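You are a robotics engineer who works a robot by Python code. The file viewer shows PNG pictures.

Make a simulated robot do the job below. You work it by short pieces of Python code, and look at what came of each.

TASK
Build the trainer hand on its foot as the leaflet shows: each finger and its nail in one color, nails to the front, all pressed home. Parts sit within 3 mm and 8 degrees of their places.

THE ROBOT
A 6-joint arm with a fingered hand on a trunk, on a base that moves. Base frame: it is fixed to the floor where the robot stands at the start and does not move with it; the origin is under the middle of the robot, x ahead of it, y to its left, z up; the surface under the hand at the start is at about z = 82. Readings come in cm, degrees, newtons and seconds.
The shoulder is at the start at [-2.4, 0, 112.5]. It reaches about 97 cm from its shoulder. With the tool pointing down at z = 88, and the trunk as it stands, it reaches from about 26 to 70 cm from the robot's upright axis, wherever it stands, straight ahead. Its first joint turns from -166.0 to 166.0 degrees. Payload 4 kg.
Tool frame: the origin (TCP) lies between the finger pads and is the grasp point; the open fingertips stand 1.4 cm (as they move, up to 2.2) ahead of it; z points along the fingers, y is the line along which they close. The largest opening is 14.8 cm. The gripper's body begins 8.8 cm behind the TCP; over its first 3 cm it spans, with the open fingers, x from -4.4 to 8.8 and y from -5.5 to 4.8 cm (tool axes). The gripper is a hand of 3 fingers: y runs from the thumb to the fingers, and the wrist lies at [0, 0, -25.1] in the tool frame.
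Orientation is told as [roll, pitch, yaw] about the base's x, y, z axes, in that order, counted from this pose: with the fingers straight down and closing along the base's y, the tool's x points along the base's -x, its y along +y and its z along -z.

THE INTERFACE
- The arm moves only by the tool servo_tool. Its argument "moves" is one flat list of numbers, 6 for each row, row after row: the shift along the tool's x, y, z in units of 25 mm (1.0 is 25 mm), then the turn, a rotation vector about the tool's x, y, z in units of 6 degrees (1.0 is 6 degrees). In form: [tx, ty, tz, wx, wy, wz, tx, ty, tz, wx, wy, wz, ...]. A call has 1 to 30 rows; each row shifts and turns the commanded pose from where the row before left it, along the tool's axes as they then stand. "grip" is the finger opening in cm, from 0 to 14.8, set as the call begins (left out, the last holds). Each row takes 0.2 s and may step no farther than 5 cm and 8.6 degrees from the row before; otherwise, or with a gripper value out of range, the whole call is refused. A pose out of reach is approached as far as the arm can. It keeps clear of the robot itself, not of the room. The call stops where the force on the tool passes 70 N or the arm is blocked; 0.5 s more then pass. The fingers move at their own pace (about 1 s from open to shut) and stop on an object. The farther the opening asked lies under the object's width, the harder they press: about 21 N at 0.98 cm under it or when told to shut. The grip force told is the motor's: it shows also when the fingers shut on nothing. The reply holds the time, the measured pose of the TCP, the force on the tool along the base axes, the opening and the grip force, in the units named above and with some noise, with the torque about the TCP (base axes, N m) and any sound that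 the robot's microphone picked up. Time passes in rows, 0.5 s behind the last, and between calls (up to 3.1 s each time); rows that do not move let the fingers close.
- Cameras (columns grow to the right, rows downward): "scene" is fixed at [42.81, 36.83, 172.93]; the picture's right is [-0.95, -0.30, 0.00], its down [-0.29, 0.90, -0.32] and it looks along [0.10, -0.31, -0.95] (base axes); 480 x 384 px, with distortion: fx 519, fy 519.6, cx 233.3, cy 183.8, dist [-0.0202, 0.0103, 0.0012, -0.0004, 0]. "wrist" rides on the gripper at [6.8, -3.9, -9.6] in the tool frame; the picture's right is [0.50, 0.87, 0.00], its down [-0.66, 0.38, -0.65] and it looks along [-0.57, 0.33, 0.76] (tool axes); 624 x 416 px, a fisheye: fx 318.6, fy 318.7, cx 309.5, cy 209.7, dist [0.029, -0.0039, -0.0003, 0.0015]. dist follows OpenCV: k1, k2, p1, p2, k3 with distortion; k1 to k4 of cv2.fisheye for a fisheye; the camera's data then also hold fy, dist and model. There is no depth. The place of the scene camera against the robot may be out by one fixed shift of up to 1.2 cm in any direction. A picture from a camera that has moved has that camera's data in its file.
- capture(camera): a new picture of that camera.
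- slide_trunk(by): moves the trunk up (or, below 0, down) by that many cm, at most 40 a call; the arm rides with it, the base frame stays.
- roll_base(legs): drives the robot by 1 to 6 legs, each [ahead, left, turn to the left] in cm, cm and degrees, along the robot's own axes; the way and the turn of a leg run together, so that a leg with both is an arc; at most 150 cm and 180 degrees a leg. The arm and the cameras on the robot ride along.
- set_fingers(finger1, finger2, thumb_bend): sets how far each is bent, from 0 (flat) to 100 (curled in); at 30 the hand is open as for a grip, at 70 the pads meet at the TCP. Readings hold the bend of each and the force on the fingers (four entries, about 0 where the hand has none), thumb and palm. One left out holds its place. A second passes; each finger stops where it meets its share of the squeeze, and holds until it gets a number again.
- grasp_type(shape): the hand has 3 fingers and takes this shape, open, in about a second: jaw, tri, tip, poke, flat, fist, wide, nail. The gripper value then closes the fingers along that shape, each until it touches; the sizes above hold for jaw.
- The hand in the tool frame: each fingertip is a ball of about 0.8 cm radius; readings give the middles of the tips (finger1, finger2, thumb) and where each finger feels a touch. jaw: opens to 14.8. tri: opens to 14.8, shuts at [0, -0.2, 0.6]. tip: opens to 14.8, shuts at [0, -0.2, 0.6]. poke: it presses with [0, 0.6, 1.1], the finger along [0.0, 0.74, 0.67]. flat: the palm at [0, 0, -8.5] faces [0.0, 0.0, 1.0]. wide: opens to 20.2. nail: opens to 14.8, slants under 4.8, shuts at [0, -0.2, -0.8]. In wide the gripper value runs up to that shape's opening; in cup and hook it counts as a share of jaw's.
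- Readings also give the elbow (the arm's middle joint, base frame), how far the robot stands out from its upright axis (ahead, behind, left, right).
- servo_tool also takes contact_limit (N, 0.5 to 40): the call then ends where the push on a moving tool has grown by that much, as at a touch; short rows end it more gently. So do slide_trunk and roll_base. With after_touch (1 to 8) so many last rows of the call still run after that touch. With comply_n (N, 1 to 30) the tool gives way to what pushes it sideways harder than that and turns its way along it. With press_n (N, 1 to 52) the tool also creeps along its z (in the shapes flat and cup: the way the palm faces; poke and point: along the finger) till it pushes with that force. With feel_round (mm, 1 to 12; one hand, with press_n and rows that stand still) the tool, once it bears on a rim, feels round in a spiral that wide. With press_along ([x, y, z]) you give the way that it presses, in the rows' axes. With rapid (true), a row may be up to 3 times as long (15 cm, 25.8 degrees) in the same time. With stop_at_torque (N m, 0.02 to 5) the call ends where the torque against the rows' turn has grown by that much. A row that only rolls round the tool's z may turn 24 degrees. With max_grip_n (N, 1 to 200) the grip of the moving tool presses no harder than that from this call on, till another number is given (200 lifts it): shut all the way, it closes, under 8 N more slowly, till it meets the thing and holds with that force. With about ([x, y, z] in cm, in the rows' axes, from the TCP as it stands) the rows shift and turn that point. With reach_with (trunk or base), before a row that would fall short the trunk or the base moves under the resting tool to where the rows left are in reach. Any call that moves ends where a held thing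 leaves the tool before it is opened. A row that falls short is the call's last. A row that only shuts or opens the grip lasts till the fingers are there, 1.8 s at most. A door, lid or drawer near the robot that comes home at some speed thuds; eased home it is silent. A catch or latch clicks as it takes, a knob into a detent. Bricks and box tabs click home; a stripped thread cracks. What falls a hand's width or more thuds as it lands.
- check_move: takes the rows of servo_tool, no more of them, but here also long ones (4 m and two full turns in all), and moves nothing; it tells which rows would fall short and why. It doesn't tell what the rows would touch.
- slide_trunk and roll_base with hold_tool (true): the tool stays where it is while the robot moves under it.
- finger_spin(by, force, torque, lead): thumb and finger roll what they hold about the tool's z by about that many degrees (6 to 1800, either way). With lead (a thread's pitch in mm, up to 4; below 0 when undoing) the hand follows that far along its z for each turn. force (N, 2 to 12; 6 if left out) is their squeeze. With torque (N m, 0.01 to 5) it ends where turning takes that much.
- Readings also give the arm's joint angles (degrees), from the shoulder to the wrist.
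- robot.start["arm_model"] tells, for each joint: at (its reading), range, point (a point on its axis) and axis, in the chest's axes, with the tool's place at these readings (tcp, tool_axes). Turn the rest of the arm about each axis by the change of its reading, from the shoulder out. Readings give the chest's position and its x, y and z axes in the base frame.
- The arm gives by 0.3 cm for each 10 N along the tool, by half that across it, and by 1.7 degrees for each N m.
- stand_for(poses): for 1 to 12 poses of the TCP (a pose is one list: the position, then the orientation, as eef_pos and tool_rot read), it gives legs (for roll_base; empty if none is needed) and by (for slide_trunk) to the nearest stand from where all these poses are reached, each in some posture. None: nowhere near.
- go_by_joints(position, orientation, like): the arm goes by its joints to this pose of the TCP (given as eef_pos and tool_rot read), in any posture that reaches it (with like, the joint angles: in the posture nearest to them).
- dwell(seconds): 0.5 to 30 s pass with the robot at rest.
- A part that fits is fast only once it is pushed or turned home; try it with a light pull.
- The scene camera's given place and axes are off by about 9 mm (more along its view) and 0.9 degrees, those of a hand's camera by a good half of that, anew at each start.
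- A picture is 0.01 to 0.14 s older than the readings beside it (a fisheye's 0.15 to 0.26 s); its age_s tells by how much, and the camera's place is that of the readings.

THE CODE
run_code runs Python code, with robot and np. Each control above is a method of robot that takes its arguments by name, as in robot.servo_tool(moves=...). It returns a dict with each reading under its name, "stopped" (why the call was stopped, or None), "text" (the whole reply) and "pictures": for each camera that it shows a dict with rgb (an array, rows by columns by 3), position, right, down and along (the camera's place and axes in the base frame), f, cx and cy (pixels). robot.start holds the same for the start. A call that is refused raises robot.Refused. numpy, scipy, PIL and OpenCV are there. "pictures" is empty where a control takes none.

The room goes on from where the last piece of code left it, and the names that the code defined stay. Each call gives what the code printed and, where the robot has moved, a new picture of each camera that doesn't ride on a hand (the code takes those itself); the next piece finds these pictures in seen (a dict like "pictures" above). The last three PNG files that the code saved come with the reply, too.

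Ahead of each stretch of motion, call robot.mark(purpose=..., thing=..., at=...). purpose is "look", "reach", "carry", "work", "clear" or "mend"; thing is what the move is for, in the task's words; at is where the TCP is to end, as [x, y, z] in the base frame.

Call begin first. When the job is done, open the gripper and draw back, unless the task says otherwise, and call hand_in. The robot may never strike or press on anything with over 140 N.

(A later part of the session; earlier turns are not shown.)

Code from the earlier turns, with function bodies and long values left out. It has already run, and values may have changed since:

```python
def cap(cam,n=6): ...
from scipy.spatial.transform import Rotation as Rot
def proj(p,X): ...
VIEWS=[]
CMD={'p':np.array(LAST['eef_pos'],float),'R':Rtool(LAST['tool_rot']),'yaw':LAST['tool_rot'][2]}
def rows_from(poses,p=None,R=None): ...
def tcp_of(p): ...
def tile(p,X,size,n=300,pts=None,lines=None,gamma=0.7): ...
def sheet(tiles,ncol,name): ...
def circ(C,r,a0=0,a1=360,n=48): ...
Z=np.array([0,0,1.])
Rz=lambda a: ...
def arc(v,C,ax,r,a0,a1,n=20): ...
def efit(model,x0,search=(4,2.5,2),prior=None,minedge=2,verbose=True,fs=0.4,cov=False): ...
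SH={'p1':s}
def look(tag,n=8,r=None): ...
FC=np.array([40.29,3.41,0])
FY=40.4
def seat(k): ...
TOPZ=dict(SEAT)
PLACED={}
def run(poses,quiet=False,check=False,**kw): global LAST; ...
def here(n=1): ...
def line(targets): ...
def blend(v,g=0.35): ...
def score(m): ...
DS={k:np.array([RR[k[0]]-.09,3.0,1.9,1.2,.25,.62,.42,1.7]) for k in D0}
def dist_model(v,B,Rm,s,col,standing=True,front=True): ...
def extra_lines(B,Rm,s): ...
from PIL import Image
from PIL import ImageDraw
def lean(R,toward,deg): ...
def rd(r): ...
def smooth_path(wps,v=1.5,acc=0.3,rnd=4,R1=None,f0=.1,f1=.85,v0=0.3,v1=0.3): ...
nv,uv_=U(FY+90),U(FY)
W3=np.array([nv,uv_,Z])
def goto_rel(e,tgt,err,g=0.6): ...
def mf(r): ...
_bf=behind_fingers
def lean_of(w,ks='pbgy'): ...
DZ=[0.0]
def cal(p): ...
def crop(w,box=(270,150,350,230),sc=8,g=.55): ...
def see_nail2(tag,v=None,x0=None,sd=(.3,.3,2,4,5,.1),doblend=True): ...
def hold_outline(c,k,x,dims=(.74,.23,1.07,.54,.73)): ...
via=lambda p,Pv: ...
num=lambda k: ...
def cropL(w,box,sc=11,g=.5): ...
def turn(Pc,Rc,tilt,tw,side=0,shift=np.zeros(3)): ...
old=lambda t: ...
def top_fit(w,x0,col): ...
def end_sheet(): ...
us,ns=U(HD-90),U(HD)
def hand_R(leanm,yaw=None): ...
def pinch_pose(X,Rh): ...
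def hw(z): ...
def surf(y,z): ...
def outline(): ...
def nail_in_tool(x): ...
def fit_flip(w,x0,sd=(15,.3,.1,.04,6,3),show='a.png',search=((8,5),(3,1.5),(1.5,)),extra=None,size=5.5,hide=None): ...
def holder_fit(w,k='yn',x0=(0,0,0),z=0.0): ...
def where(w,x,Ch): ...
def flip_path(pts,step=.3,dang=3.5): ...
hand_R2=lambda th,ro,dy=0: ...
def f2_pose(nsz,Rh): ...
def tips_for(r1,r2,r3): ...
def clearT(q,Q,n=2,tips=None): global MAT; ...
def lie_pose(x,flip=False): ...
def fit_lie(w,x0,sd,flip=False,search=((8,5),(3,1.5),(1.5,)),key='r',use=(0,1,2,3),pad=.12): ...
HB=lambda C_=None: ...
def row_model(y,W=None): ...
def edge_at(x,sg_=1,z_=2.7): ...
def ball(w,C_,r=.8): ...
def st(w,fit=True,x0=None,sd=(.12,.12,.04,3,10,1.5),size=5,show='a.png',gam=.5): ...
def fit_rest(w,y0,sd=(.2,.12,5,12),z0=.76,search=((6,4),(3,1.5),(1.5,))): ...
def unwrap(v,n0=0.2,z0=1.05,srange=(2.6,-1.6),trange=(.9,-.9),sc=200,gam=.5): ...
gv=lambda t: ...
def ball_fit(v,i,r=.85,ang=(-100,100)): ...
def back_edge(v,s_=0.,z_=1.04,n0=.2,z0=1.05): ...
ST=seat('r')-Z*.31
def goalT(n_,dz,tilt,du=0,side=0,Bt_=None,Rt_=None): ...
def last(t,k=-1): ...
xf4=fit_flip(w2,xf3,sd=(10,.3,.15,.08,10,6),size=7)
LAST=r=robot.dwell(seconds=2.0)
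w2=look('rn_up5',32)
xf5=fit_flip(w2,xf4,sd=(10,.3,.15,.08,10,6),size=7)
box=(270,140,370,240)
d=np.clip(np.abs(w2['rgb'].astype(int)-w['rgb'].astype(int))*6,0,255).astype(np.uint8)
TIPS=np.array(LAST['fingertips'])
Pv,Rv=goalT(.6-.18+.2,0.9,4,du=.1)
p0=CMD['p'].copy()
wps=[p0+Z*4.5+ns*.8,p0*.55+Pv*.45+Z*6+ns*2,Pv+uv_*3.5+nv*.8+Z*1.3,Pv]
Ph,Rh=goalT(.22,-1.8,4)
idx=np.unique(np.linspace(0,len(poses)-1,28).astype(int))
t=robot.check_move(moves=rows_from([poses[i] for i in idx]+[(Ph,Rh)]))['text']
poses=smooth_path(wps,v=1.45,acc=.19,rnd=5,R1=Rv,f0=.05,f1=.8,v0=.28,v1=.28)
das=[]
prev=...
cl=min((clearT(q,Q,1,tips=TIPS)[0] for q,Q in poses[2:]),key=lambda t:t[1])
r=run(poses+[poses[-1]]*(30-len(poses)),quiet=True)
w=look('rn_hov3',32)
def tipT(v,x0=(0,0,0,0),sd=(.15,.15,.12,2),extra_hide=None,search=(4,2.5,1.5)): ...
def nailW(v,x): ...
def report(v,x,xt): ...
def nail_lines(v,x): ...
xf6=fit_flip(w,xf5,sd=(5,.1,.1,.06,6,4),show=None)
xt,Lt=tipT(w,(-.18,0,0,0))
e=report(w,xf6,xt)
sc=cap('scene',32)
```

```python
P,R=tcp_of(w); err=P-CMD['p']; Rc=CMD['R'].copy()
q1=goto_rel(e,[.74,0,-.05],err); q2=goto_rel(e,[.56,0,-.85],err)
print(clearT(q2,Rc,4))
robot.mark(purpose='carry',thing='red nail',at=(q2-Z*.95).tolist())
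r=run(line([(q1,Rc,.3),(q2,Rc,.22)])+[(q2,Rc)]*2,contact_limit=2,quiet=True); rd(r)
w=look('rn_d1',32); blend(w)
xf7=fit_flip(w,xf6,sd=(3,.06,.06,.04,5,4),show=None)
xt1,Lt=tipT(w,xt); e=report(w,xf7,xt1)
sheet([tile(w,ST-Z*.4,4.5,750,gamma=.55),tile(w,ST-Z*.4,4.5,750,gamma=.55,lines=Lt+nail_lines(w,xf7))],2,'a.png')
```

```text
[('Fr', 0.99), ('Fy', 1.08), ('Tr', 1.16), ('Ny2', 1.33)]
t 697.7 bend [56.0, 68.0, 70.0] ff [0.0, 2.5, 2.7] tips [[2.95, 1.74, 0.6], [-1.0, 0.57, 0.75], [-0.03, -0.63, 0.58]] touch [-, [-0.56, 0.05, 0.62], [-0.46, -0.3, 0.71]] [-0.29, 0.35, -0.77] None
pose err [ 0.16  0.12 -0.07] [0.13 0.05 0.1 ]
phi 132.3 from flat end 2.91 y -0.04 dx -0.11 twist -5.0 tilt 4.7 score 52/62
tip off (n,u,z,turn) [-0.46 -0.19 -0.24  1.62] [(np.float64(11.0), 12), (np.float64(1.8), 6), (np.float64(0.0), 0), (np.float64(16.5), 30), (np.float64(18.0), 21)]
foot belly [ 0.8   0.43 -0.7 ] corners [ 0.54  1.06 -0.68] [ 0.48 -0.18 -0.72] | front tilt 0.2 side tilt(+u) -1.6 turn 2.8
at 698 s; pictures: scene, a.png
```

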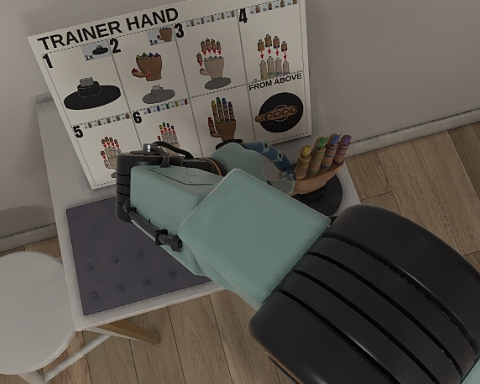

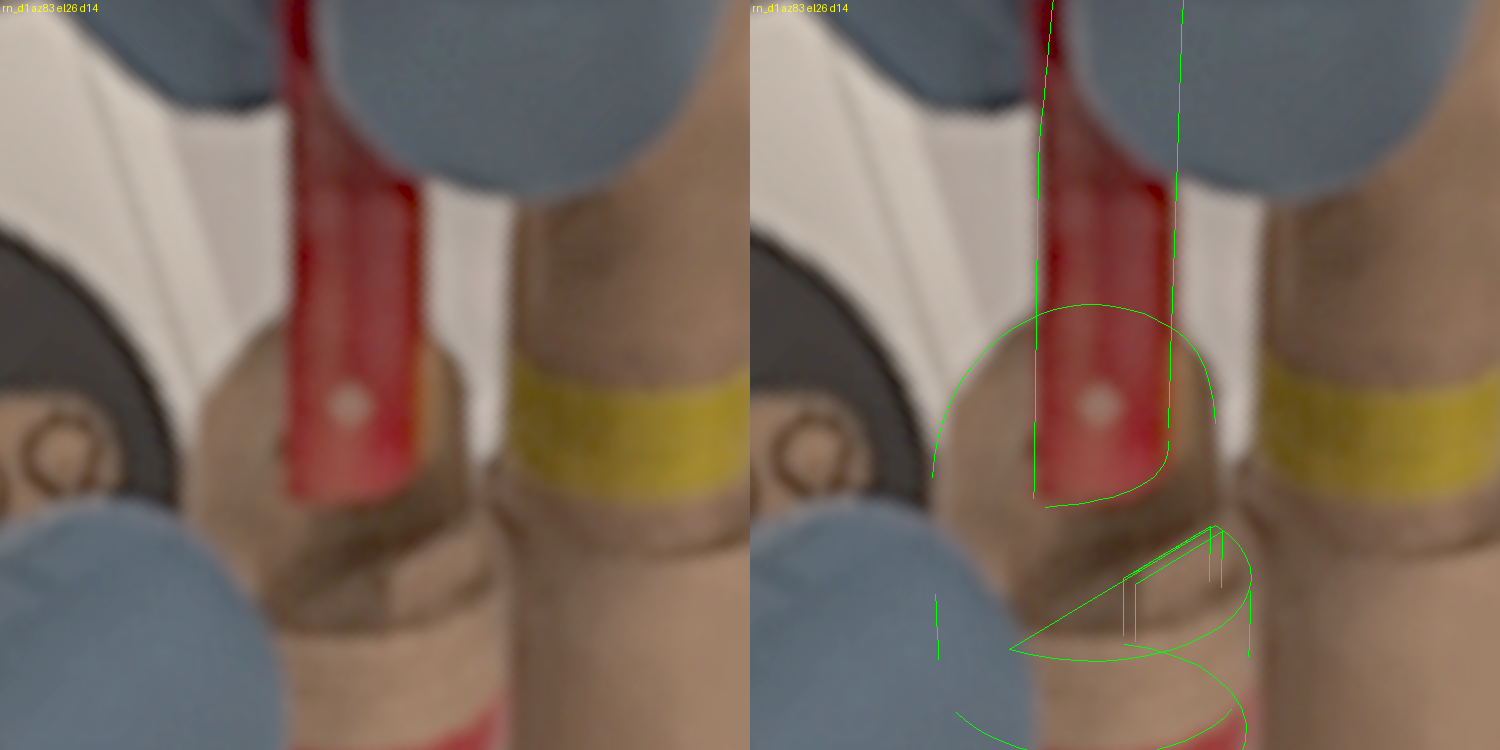

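```python
wa=gv('rn_hov3'); wb=gv('rn_d1'); w5=gv('rn_up5')
def rawc(v,box=(295,135,395,235),sc=6,L=None):
    im=Image.fromarray(crop(v,box,sc)); D=ImageDraw.Draw(im)
    if L is not None:
        for l in L:
            uv=proj(cal(v),l); D.line([((x-box[0]+.5)*sc,(y-box[1]+.5)*sc) for x,y in uv],fill=(0,255,0))
    D.text((2,2),v['tag'],fill=(255,255,0)); return np.array(im)
sheet([rawc(v,L=nail_lines(v,xf6)) for v in (w5,wa,wb)],3,'a.png')
for x in (xf5,xf6,xf7):
    B_,R_=nail_in_tool(x); P,R=tcp_of(wb); print(W3@(P+R@B_-ST), proj(cal(wb),(P+R@B_)[None]))
P,R=tcp_of(wb); print('view dir',W3@(cal(wb)['position']-ST+Z*.9)/np.linalg.norm(cal(wb)['position']-ST+Z*.9))
```

```text
[ 0.11  0.26 -0.93] [[349.02 171.46]]
[ 0.12  0.17 -0.9 ] [[347.01 171.25]]
[ 0.34  0.23 -0.94] [[347.21 167.28]]
view dir [0.6  0.64 0.48]
at 698 s; pictures: a.png
```

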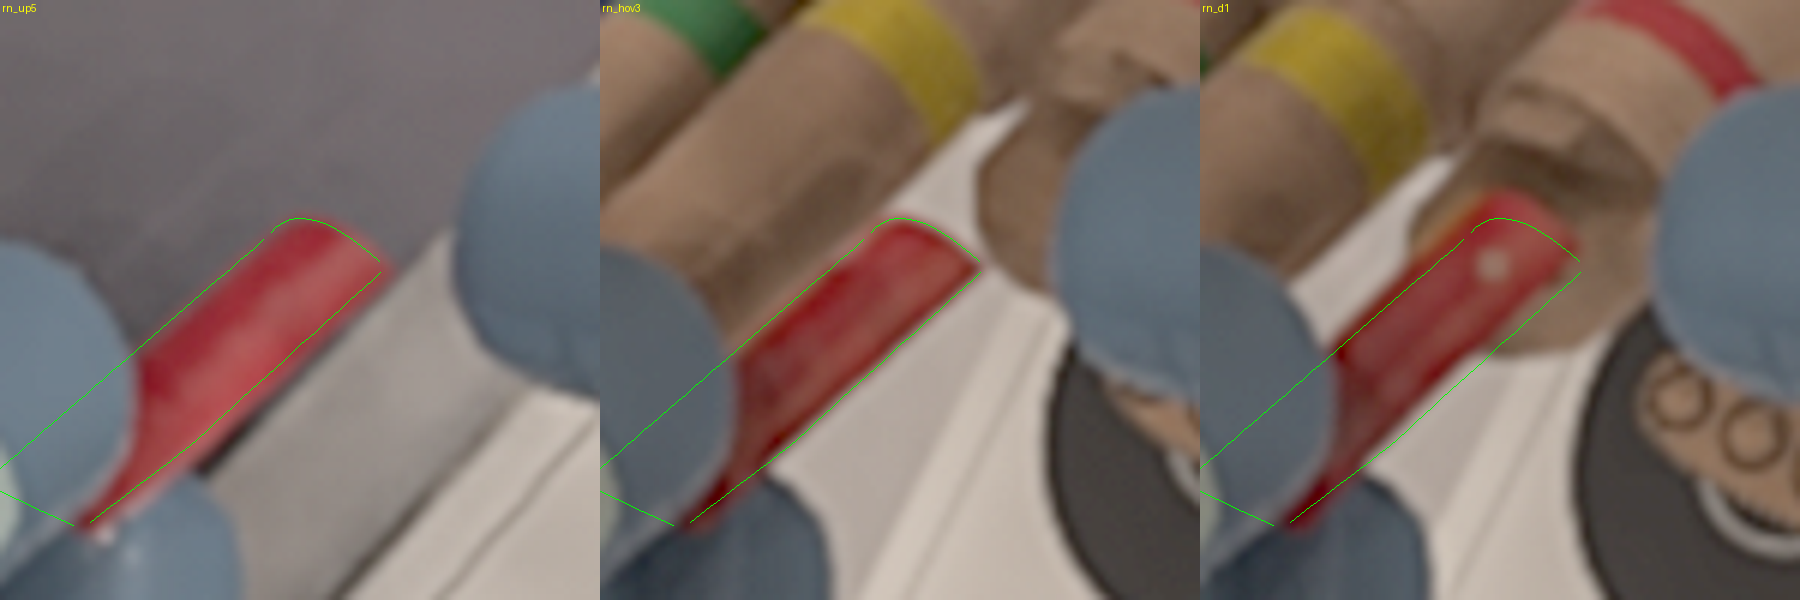

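```python
xtc=np.array([-.18,.09,-.02,0]); e=report(w,xf7,xtc)
P,R=tcp_of(w); err=P-CMD['p']
q1=goto_rel(e,[e[0]+.02,0,-1.12],err,.9); q2=goto_rel(e,[e[0]+.02,0,-1.93],err,.9)
print(W3@(q1-CMD['p']),W3@(q2-CMD['p']))
robot.mark(purpose='work',thing='red nail',at=q2.tolist())
r=run(line([(q1,Rc,.14),(q2,Rc,.14)])+[(q2,Rc)]*2,contact_limit=2.8); rd(r); print(r.get('heard'))
w=look('rn_d2',32)
xf8=fit_flip(w,xf7,sd=(4,.08,.06,.04,5,4),show=None)
xt2,Lt=tipT(w,xtc,sd=(.06,.1,.1,2)); e=report(w,xf8,xt2)
sheet([tile(w,ST-Z*.4,4.5,750,gamma=.55),tile(w,ST-Z*.4,4.5,750,gamma=.55,lines=Lt+nail_lines(w,xf8))],2,'a.png')
```

```text
foot belly [ 0.52  0.14 -0.92] corners [ 0.26  0.78 -0.9 ] [ 0.2  -0.46 -0.94] | front tilt 0.2 side tilt(+u) -1.6 turn 2.8
[ 0.02 -0.13 -0.2 ] [ 0.02 -0.13 -1.01]
t 699.9 [45.2, 8.12, 98.92] [-32.0, -35.5, -88.8] F [-0.6, -0.4, 1.3] open 2.35 ff [0.0, 2.0, 2.3]  | mean force: [0.2, 0.02, 1.05] | touch: [-, [-0.34, 0.13, 0.65], [-0.4, -0.33, 0.57]] | heard: snap
t 699.9 bend [56.0, 69.0, 69.0] ff [0.0, 2.0, 2.3] tips [[2.95, 1.74, 0.6], [-0.62, 0.62, 0.59], [0.01, -0.89, 0.44]] touch [-, [-0.34, 0.13, 0.65], [-0.4, -0.33, 0.57]] [0.2, 0.02, 1.05] None
snap
phi 138.4 from flat end 2.82 y -0.04 dx -0.09 twist -8.3 tilt 8.0 score 42/68
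tip off (n,u,z,turn) [-0.26 -0.03 -0.03 -0.02] [(np.float64(9.8), 11), (np.float64(2.7), 6), (np.float64(0.6), 1), (np.float64(9.7), 17), (np.float64(15.7), 21)]
foot belly [ 0.39 -0.13 -1.76] corners [ 0.1   0.49 -1.78] [ 0.11 -0.74 -1.69] | front tilt 4.2 side tilt(+u) 4.0 turn 0.3
at 700 s; pictures: scene, a.png
```

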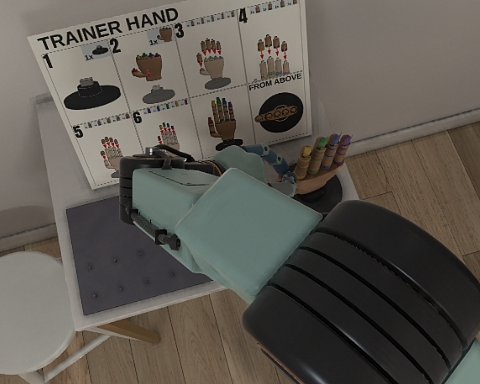

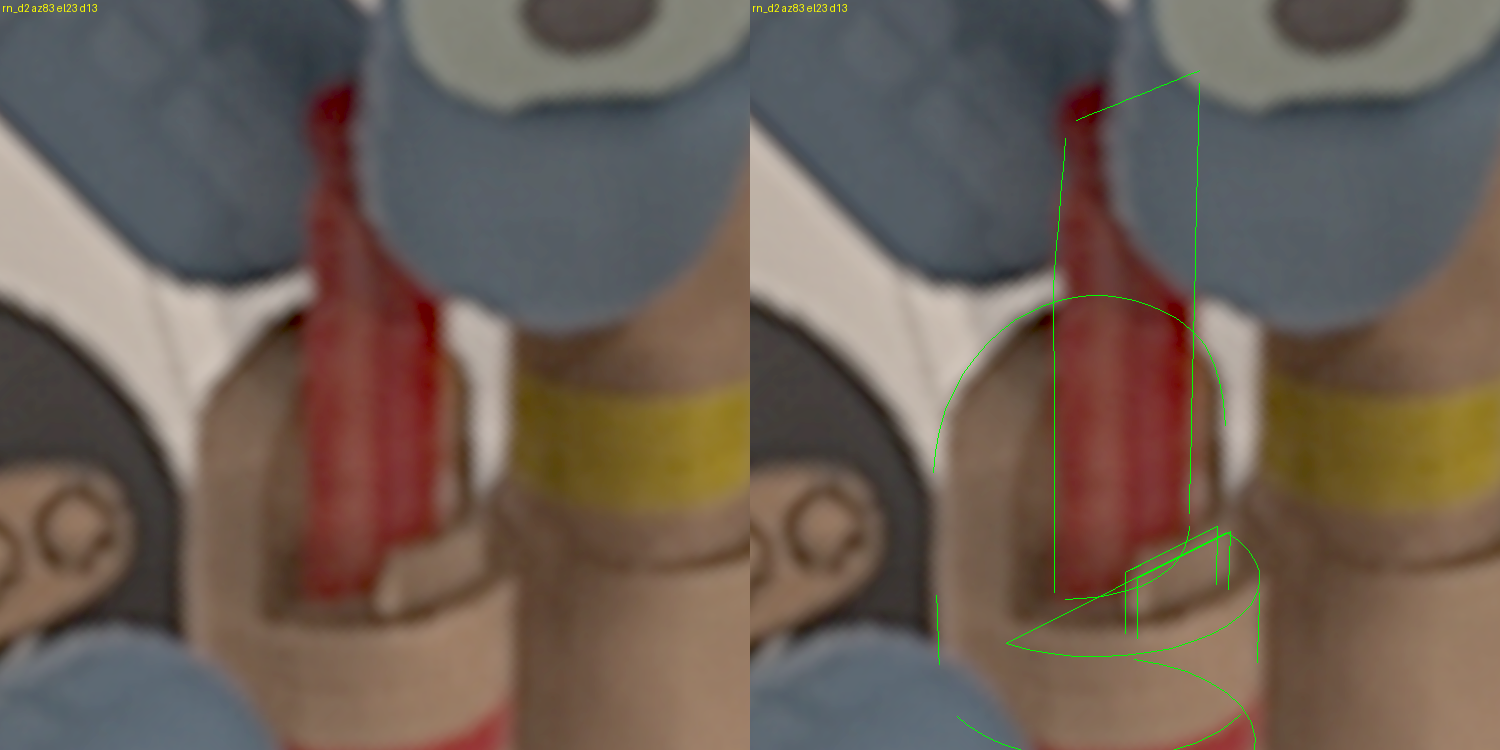

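```python
w0=w; Rc=CMD['R'].copy()
q=CMD['p']-Z*.22
r=run(line([(q,Rc,.11)])+[(q,Rc)]*2,contact_limit=4); rd(r); F1=mf(r)
wa=look('rn_press',16); z0=tcp_of(wa)[0][2]
q=CMD['p']+Z*(.22+.1+.26)
r=run(line([(q,Rc,.14)])+[(q,Rc)]*4,contact_limit=None if 1 else 0) if 0 else run(line([(q,Rc,.14)])+[(q,Rc)]*4); rd(r)
wb=look('rn_pull',16); print(z0,tcp_of(wb)[0][2])
sheet([tile(v,ST-Z*.4,4,600,gamma=.55) for v in (w0,wa,wb)],3,'a.png')
```

```text
t 701.2 [45.22, 7.91, 98.62] [-32.0, -35.5, -88.8] F [0.3, 0.2, 2.6] open 2.31 ff [0.1, 3.0, 3.6]  | mean force: [0.5, 0.53, 2.05] | touch: [-, [-0.45, 0.03, 0.9], [-0.25, -0.27, 0.7]]
t 701.2 bend [56.0, 69.0, 70.0] ff [0.1, 3.0, 3.6] tips [[2.95, 1.74, 0.6], [-0.83, 0.42, 0.75], [-0.02, -0.66, 0.59]] touch [-, [-0.45, 0.03, 0.9], [-0.25, -0.27, 0.7]] [0.5, 0.53, 2.05] None
t 703.2 [45.2, 7.99, 99.1] [-31.9, -35.5, -88.7] F [-0.3, -0.1, -1.5] open 2.22 ff [0.1, 2.4, 2.4]  | mean force: [-0.04, 0.02, -2.23] | touch: [-, [-0.51, 0.14, 0.61], [-0.35, -0.24, 0.62]]
t 703.2 bend [56.0, 69.0, 70.0] ff [0.1, 2.4, 2.4] tips [[2.95, 1.74, 0.6], [-0.8, 0.45, 0.81], [-0.05, -0.62, 0.61]] touch [-, [-0.51, 0.14, 0.61], [-0.35, -0.24, 0.62]] [-0.04, 0.02, -2.23] None
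98.6843748766353 99.13835326496576
at 703 s; pictures: scene, a.png
```

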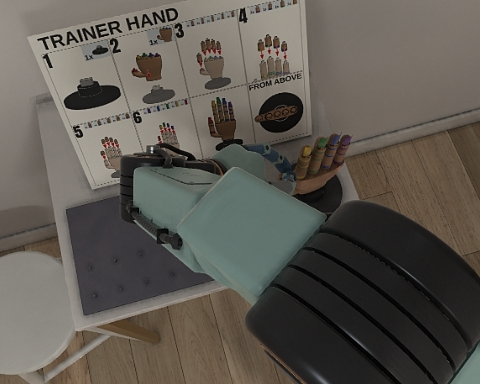

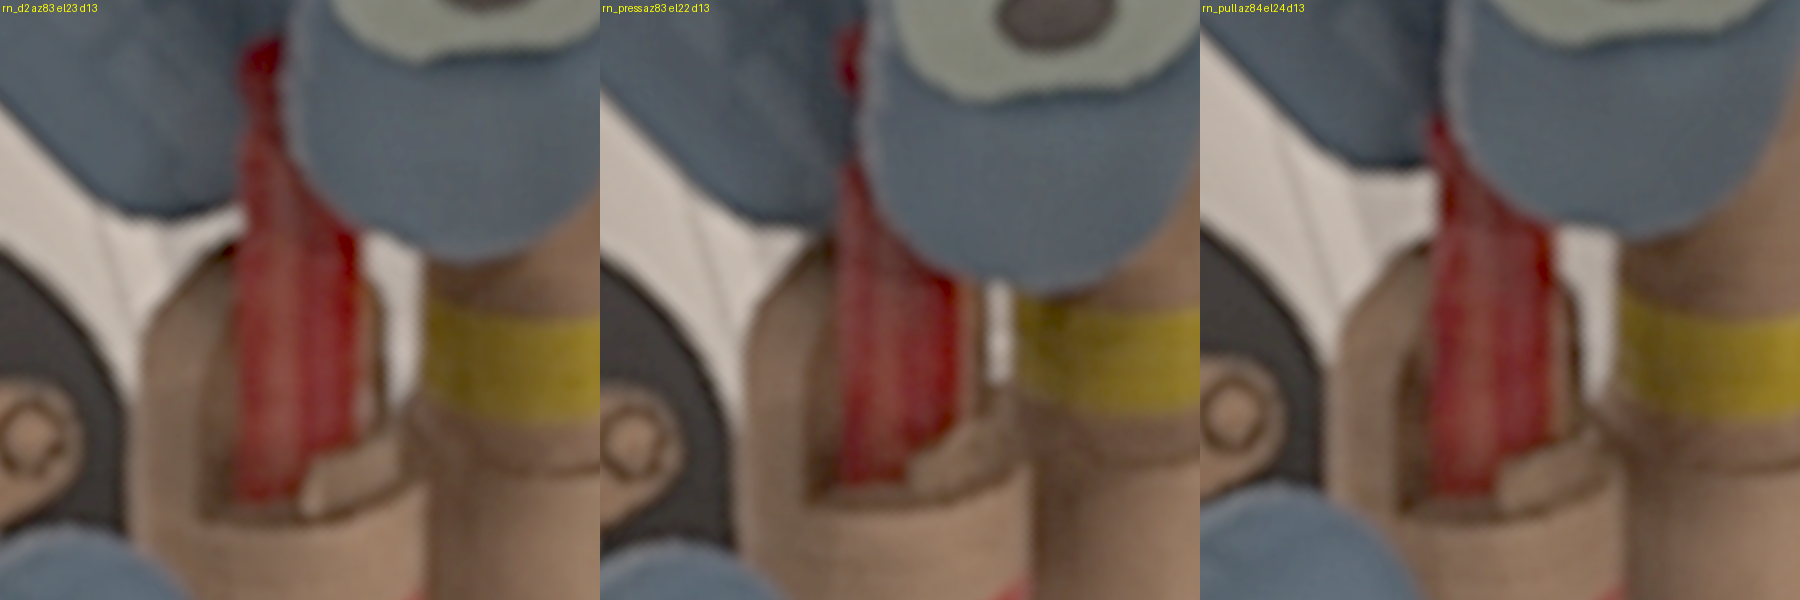

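```python
q=CMD['p']-Z*.48
r=run(line([(q,Rc,.16)])+[(q,Rc)]*1,contact_limit=6); rd(r)
out=CMD['p']+uv_*8+nv*3.5+Z*6.5
robot.mark(purpose='clear',thing='red nail',at=out.tolist())
LAST=r=robot.set_fingers(finger1=55,finger2=64,thumb_bend=64); rd(r)
wr=look('rn_rel',16)
sheet([tile(wr,ST-Z*.1,5,700,gamma=.55)],1,'a.png')
TIPS=np.array(LAST['fingertips']); print(clearT(CMD['p'],Rc,4,tips=TIPS))
```

```text
t 704.3 [45.2, 7.97, 98.97] [-32.0, -35.6, -88.6] F [-0.5, 0.5, 3.8] open 2.25 ff [0.0, 3.0, 3.3]  | touch: [-, [-0.57, -0.03, 0.53], [-0.25, -0.29, 0.71]]
t 704.3 bend [56.0, 69.0, 70.0] ff [0.0, 3.0, 3.3] tips [[2.95, 1.74, 0.6], [-0.89, 0.31, 0.66], [-0.05, -0.62, 0.61]] touch [-, [-0.57, -0.03, 0.53], [-0.25, -0.29, 0.71]] None None
t 705.6 bend [55.0, 66.0, 68.0] ff [0.0, 0.1, 0.0] tips [[3.08, 1.87, 0.65], [-1.29, 0.7, 0.64], [-0.01, -1.25, 0.64]] touch None [0.13, 0.15, 0.75] None
[('Tr', 0.28), ('Fr', 0.78), ('Fy', 1.02), ('Ny2', 1.13)]
at 706 s; pictures: scene, a.png
```

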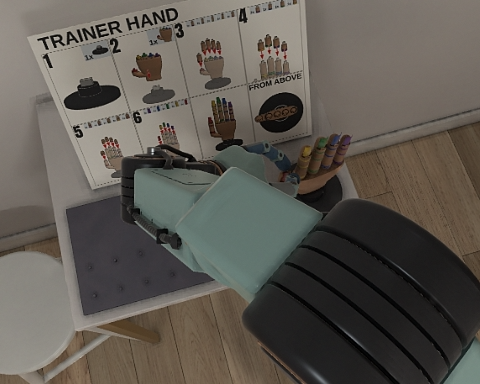

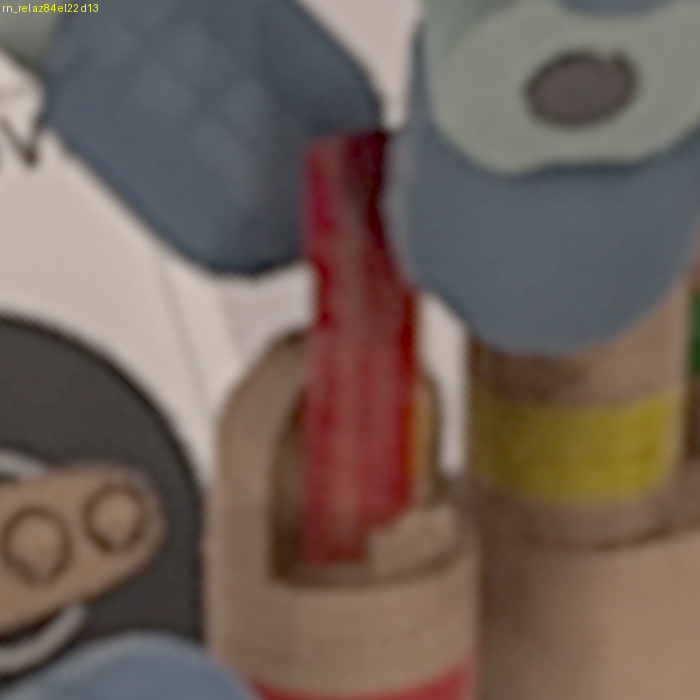

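```python
p0=CMD['p'].copy(); out=p0+uv_*9+nv*5+Z*7
Ro=lean(Rc,FY+90,14)
poses=smooth_path([p0+Z*1.6+uv_*.9,p0+Z*4+uv_*4.2+nv*.8,out],v=1.8,acc=.2,rnd=3,R1=Ro,f0=.3,f1=1,v0=.25,v1=.3)
PLACED['rn']=TOPZ['r']-1.7
for i in (0,1,2,3,4,6,len(poses)-1):
    print(i,poses[i][0]-p0,[clearT(*poses[i],2,tips=tips_for(max(rr,3.6),rr,rr)) for rr in (1.5,2.6,3.8)])
t=robot.check_move(moves=rows_from(poses))['text']; print(len(poses),t)
```

```text
0 [0.13 0.11 0.29] [[('Nr0', 0.17), ('Nr1', 0.2)], [('Nr0', 1.11), ('Nr1', 1.22)], [('Fr', 1.36), ('Nr2', 1.64)]]
1 [0.32 0.27 0.75] [[('Nr1', 0.26), ('Nr0', 0.32)], [('Nr0', 1.24), ('Nr1', 1.3)], [('Fr', 1.61), ('Nr2', 1.89)]]
2 [0.61 0.56 1.33] [[('Nr2', 0.64), ('Nr1', 0.68)], [('Nr1', 1.59), ('Nr0', 1.6)], [('Fr', 2.01), ('Fy', 2.24)]]
3 [1.02 1.07 1.95] [[('Nr2', 1.2), ('Nr1', 1.41)], [('Nr2', 2.01), ('Nr1', 2.14)], [('Fr', 2.68), ('Fy', 2.7)]]
4 [1.53 1.75 2.62] [[('Nr2', 2.04), ('Nr1', 2.3)], [('Nr2', 2.63), ('Nr1', 2.82)], [('Fy', 3.38), ('Ny2', 3.48)]]
6 [2.58 3.78 4.1 ] [[('Nr2', 4.43), ('Nr1', 4.74)], [('Nr2', 4.66), ('Nr1', 4.94)], [('Nr2', 5.13), ('Fy', 5.17)]]
13 [3.61 9.64 7.  ] [[('Nr2', 10.55), ('Fy', 10.71)], [('Fy', 10.29), ('Ny2', 10.31)], [('Ny2', 9.87), ('Fy', 9.95)]]
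14 every row is in reach
fingertips at the last pose, as now bent (base frame): [[50.4, 18.8, 102.7], [49.0, 16.1, 106.0], [47.4, 17.7, 105.6]]
at 706 s; pictures: scene
```

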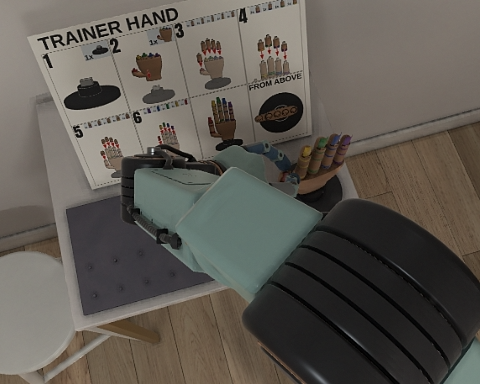

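```python
robot.mark(purpose='clear',thing='red nail',at=out.tolist())
r=run(here(1)+poses+[poses[-1]]*2,grip=7,max_grip_n=200); rd(r)
w=look('final1',48); blend(w)
Ctr=FC+uv_*1+Z*99
sheet([tile(w,Ctr,19,900,gamma=.6),tile(w,ST-Z*.2,5,900,gamma=.55)],2,'a.png')
sc=cap('scene',48); sc['tag']='scene'
sheet([tile(sc,FC+Z*97,22,900,gamma=.7)],1,'b.png')
Image.fromarray(w['rgb']).resize((1248,832),Image.BICUBIC).save('c.png')
```

```text
t 709.7 [48.96, 17.71, 105.56] [-19.2, -46.1, -96.7] F [-0.2, 0.6, -0.1] open 7.01 ff [0.1, 0.0, 0.0]  | mean force: [0.23, -0.18, 0.1]
t 709.7 bend [51.0, 51.0, 51.0] ff [0.1, 0.0, 0.0] tips [[3.72, 2.06, 0.71], [-3.73, 2.06, 0.54], [0.02, -4.29, 0.61]] touch None [0.23, -0.18, 0.1] None
pose err [ 0.23 -0.   -0.15] [-0.26 -0.41  0.03]
at 710 s; pictures: scene, a.png, b.png, c.png
```

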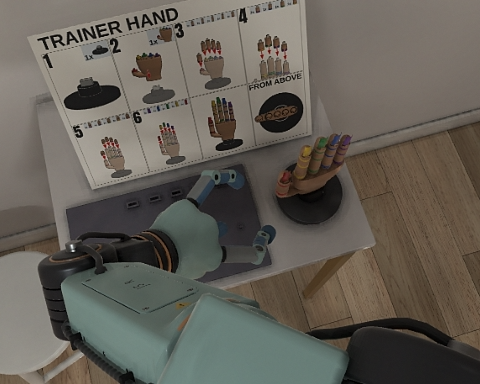

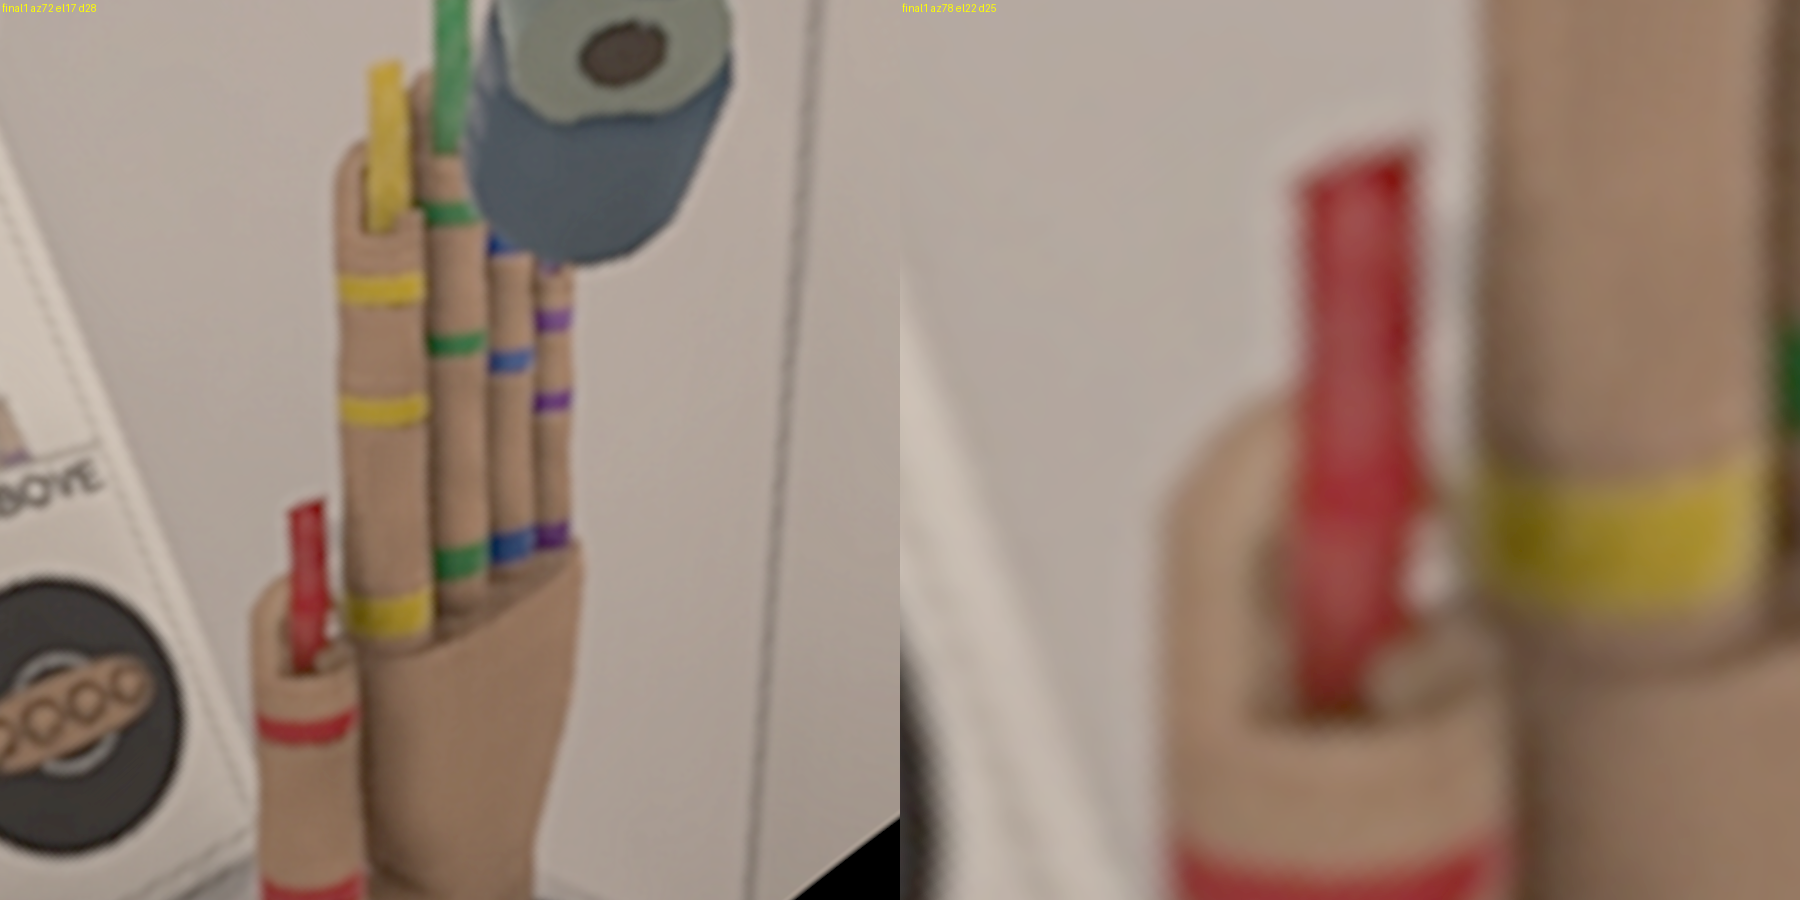

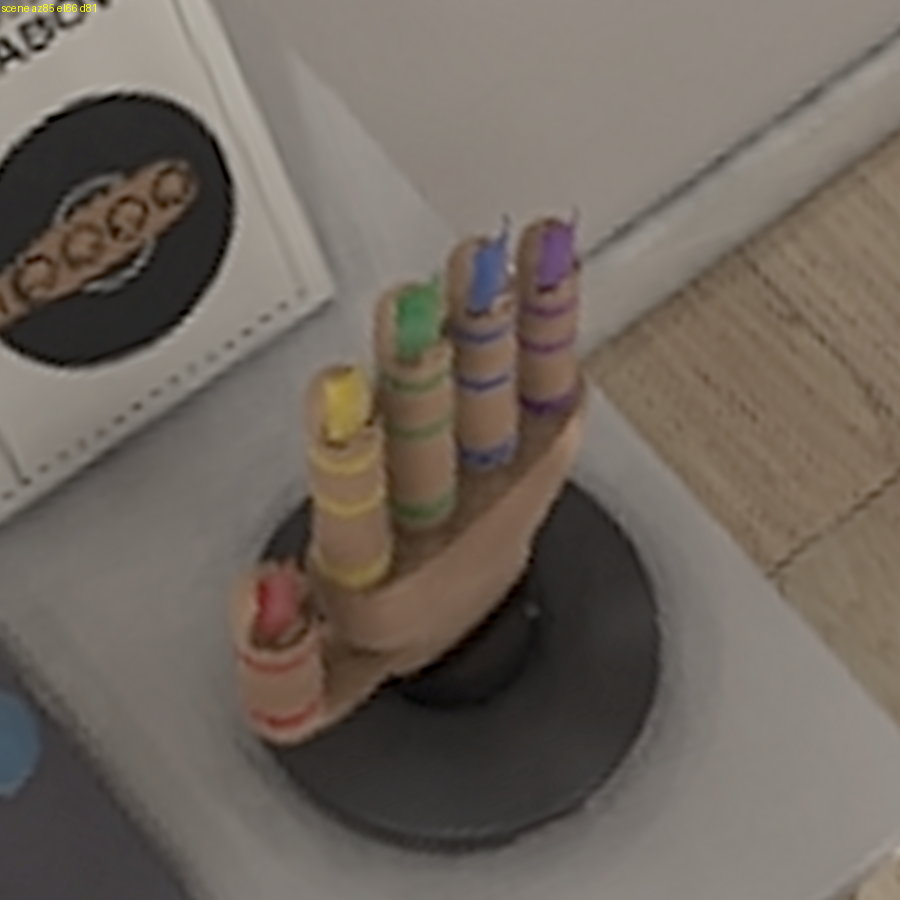

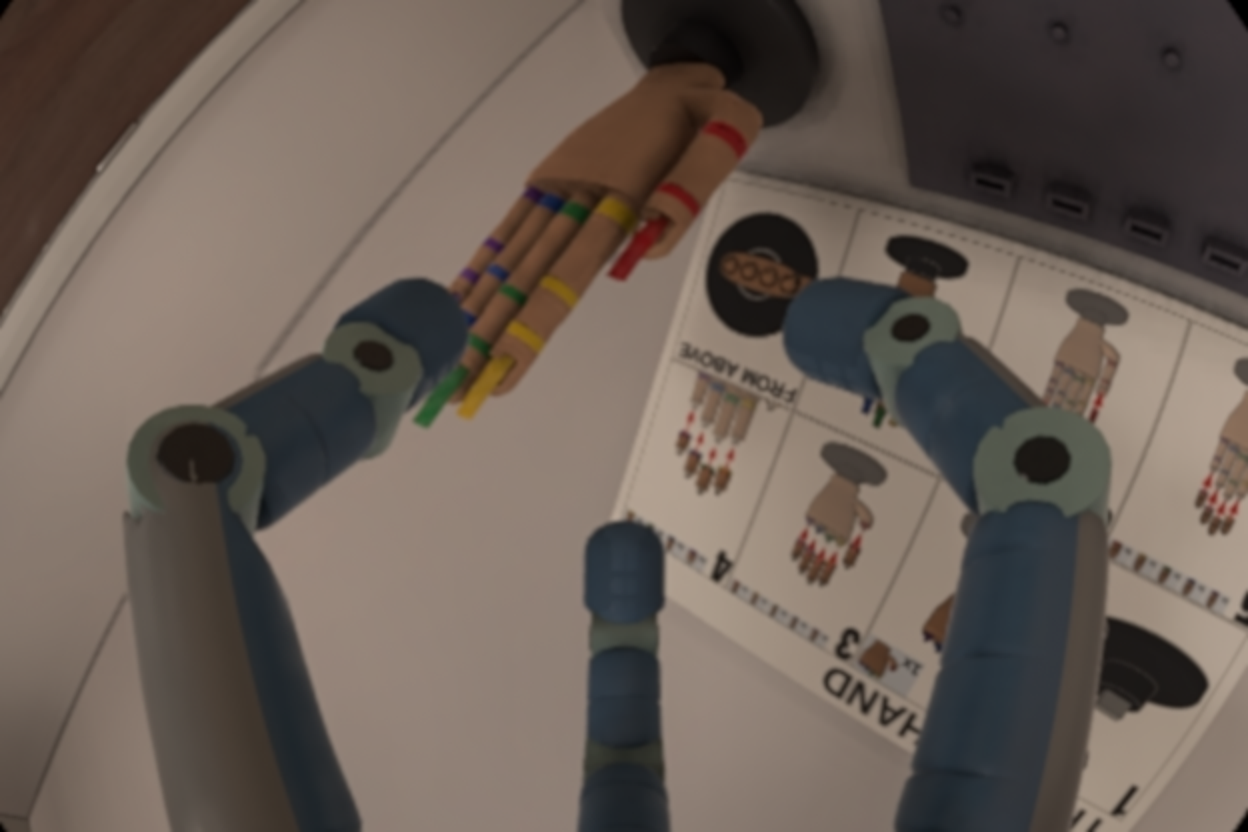

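```python
DZ[0]=0
# true-frame view of the same picture, lifted to the frame in which the seats were measured
def up_view(v):
    DZ[0]=.3; c=dict(cal(v)); DZ[0]=0; c['position']=c['position']+Z*.31; return c
cw=up_view(w); cs=cal(sc)
def nail_model_lines(k,off=np.zeros(3)):
    B=seat(k)+nv*.5-Z*1.72+off; Rm=Rz(FY+90); return [L@Rm.T+B for L in outline()]
def fit_nail(views,k,x0=(0,0,0,0,0,0),sd=(.15,.15,.15,4,4,4),hide=None):
    O=outline(); x0=np.array(x0,float)
    def pose(x): return seat(k)+nv*.5-Z*1.72+x[:3]@W3, Rz(FY+90+x[3])@Rot.from_euler('xy',x[4:6],degrees=True).as_matrix()
    def mod(x,W=None):
        B,Rm=pose(x); m=[(c,O[i]@Rm.T+B,B+Rm@[-.15,0,1.8],k) for c in views for i in (0,1,3)]
        return m if W is None else [it+(q,) for it,q in zip(m,W)]
    W=[]
    for j,it in enumerate(mod(x0)):
        q=np.ones(len(it[1])); 
        if j%3<2: q[:6]=0
        W.append(q)
    x=efit(lambda x:mod(x,W),x0,search=(3,2,1.5),prior=lambda x:(x-x0)/np.array(sd)*.6,minedge=1.0,verbose=False)
    print(k,'off (n,u,z,turn,side,front)',x,'score %.0f/%.0f'%(score(mod(x,W)),sum(q.sum() for q in W))); B,Rm=pose(x); return x,[L@Rm.T+B for L in O]
Ls=[]
for k in 'rygbp': Ls+=nail_model_lines(k)
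sheet([tile(sc,FC+uv_*1.3+Z*103,12,900,gamma=.7),tile(sc,FC+uv_*1.3+Z*103,12,900,gamma=.7,lines=Ls)],2,'a.png')
DZ[0]=.3
Lt=[l-Z*.31 for l in Ls]
sheet([tile(w,FC+uv_*2+Z*101.5,15,900,gamma=.6),tile(w,FC+uv_*2+Z*101.5,15,900,gamma=.6,lines=Lt)],2,'b.png')
DZ[0]=0
for v in (gv('pn_done'),gv('rn_out2'),w): 
    try: lean_of(v)
    except Exception as e_: print(e_)
DZ[0]=.3
```

```text
pn_done: p +0.02/-0.04 +0.03/-0.20 +0.03/-0.18 | b +0.10/+0.07 +0.11/-0.10 +0.22/-0.06 | g +0.13/+0.04 +0.01/-0.19 +0.00/-0.18 | y +0.10/+0.11 +0.08/-0.11 +0.10/-0.16 | 
rn_out2: p -0.37/+0.43 +0.18/-0.50 +0.00/+0.00 | b -0.07/-0.04    --/--    +0.00/+0.00 | g -0.24/+0.26 -0.08/-0.20    --/--    | y    --/--    +0.03/-0.13 -0.02/-0.20 | 
final1: p -0.20/+0.26 -0.23/+0.09 -0.21/+0.10 | b -0.26/+0.31 -0.20/+0.40    --/--    | g -0.20/+0.33 -0.22/+0.09 +0.50/+0.26 | y -0.12/+0.21 -0.16/+0.23 -0.20/+0.21 |
at 710 s; pictures: a.png, b.png
```

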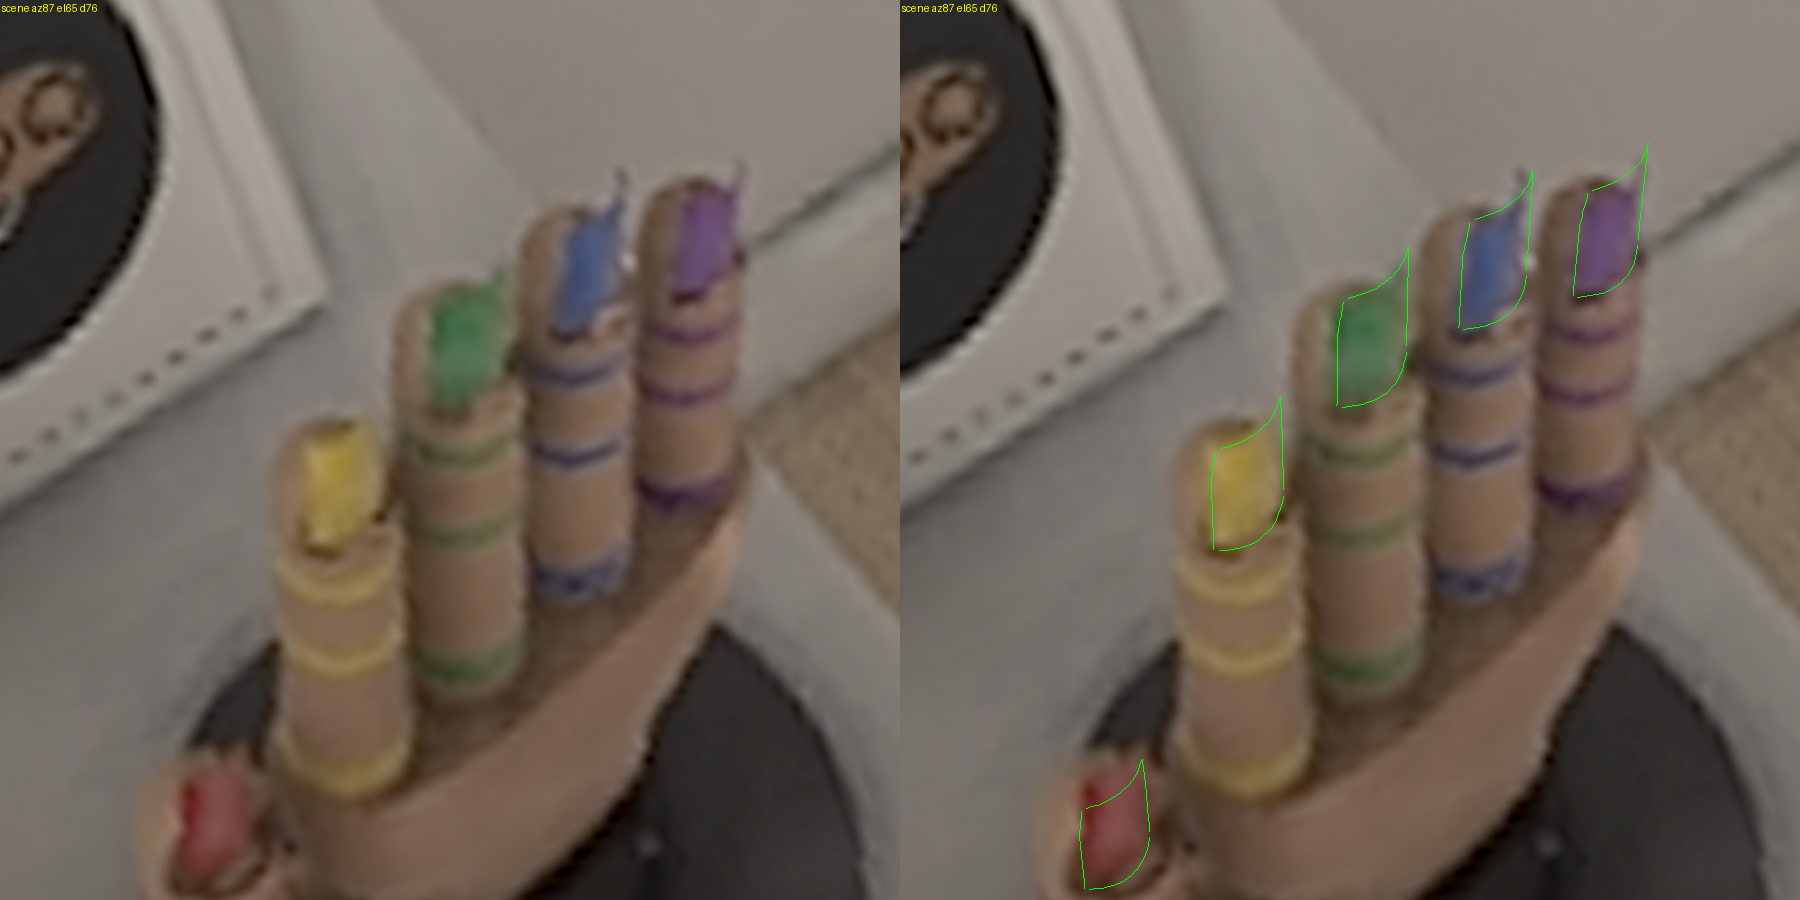

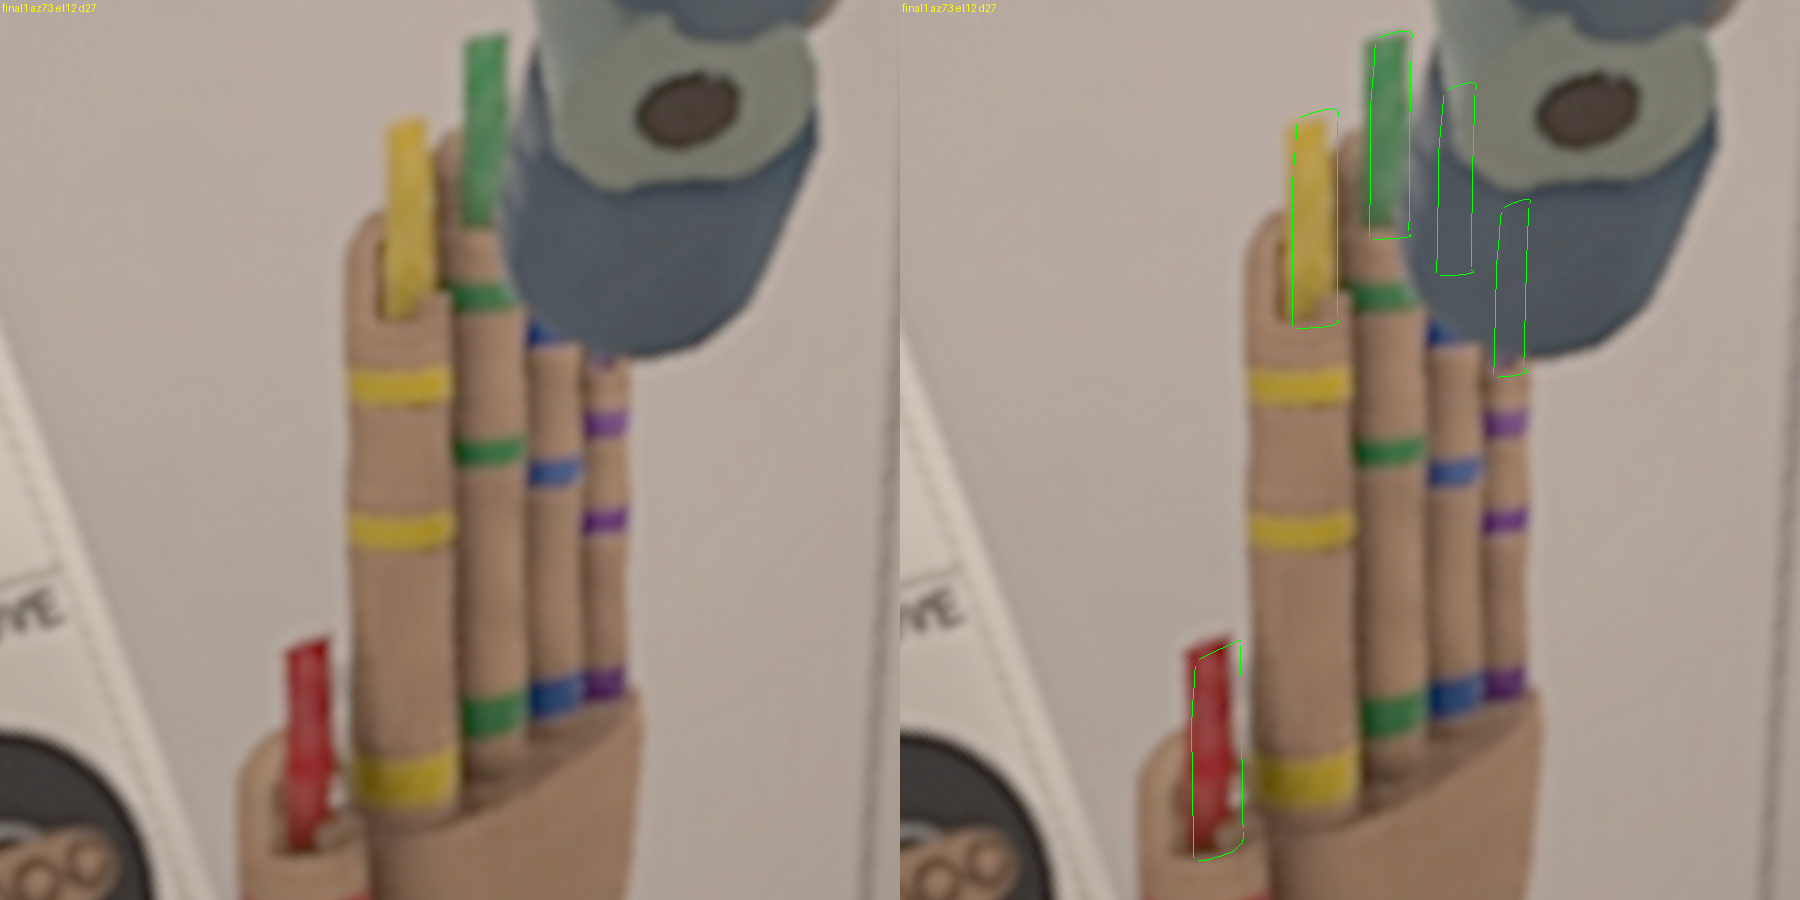

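```python
DZ[0]=0
for t in ('r3_done','r3_test2','rn_out2'):
    lean_of(gv(t),'r')
for v in [v for v in VIEWS if v['tag'].startswith('r1')][-3:]: 
    try: lean_of(v,'r')
    except Exception as e_: print(e_)
DZ[0]=.3
def ring_posT(c,kk,dz=-.31,hide=None):
    k=kk[0]; r_=SH[kk][0]; B0=np.r_[seat(k)[:2],PLACED[kk]+dz]
    a=c['position']-B0; a=np.r_[a[:2],0]; a/=np.linalg.norm(a); b=np.cross(Z,a)
    def mod(x):
        B=B0+b*x[0]+a*x[1]; return [(c,arc(c,B+Z*.02,Z,r_-.02,-65,65,20),B+Z*2.5,k,1.0),(c,arc(c,B+Z*.5,Z,r_,-65,65,20),B+Z*2.5,'-'+k,1.0)]
    x=efit(mod,(0,0),search=(4,2,1.5),prior=lambda x:x/1.0,minedge=1.,verbose=False); return x,[it[1] for it in mod(x)]
Lr=[]
for kk in ('r1','r3','y1','y2','y3'):
    x,L=ring_posT(cal(w),kk); Lr+=L; print(kk,x)
def col_lines(k,dz):
    c0=seat(k); out=[]
    for kk in (k+'1',k+'2',k+'3'):
        if kk in PLACED: out+=[circ(np.r_[c0[:2],PLACED[kk]+dz+h],SH[kk][0],0,360,40) for h in (.02,.5)]
    return out
sheet([tile(w,ST-Z*3,12,900,gamma=.6),tile(w,ST-Z*3,12,900,gamma=.6,lines=col_lines('r',-.31)+col_lines('y',-.31))],2,'a.png')
sheet([tile(sc,ST-Z*2,8,900,gamma=.7),tile(sc,ST-Z*2,8,900,gamma=.7,lines=col_lines('r',0)+col_lines('y',0))],2,'b.png')
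```

```text
r3_done: r +0.09/-0.03 +0.13/-0.26 | 
r3_test2: r -0.10/+0.07    --/--    | 
rn_out2: r +0.01/-0.04 -0.06/-0.20 | 
r1_pre: r -0.17/+2.03 +0.00/+0.00 | 
r1_grip: r -0.08/+1.66 +0.00/+0.00 | 
r1_hover: r +0.02/+0.02    --/--    | 
r1 [-0.13 -0.15]
r3 [-0.13 -0.42]
y1 [ 0.08 -0.19]
y2 [-0.1  -0.39]
y3 [-0.13 -0.6 ]
at 710 s; pictures: a.png, b.png
```

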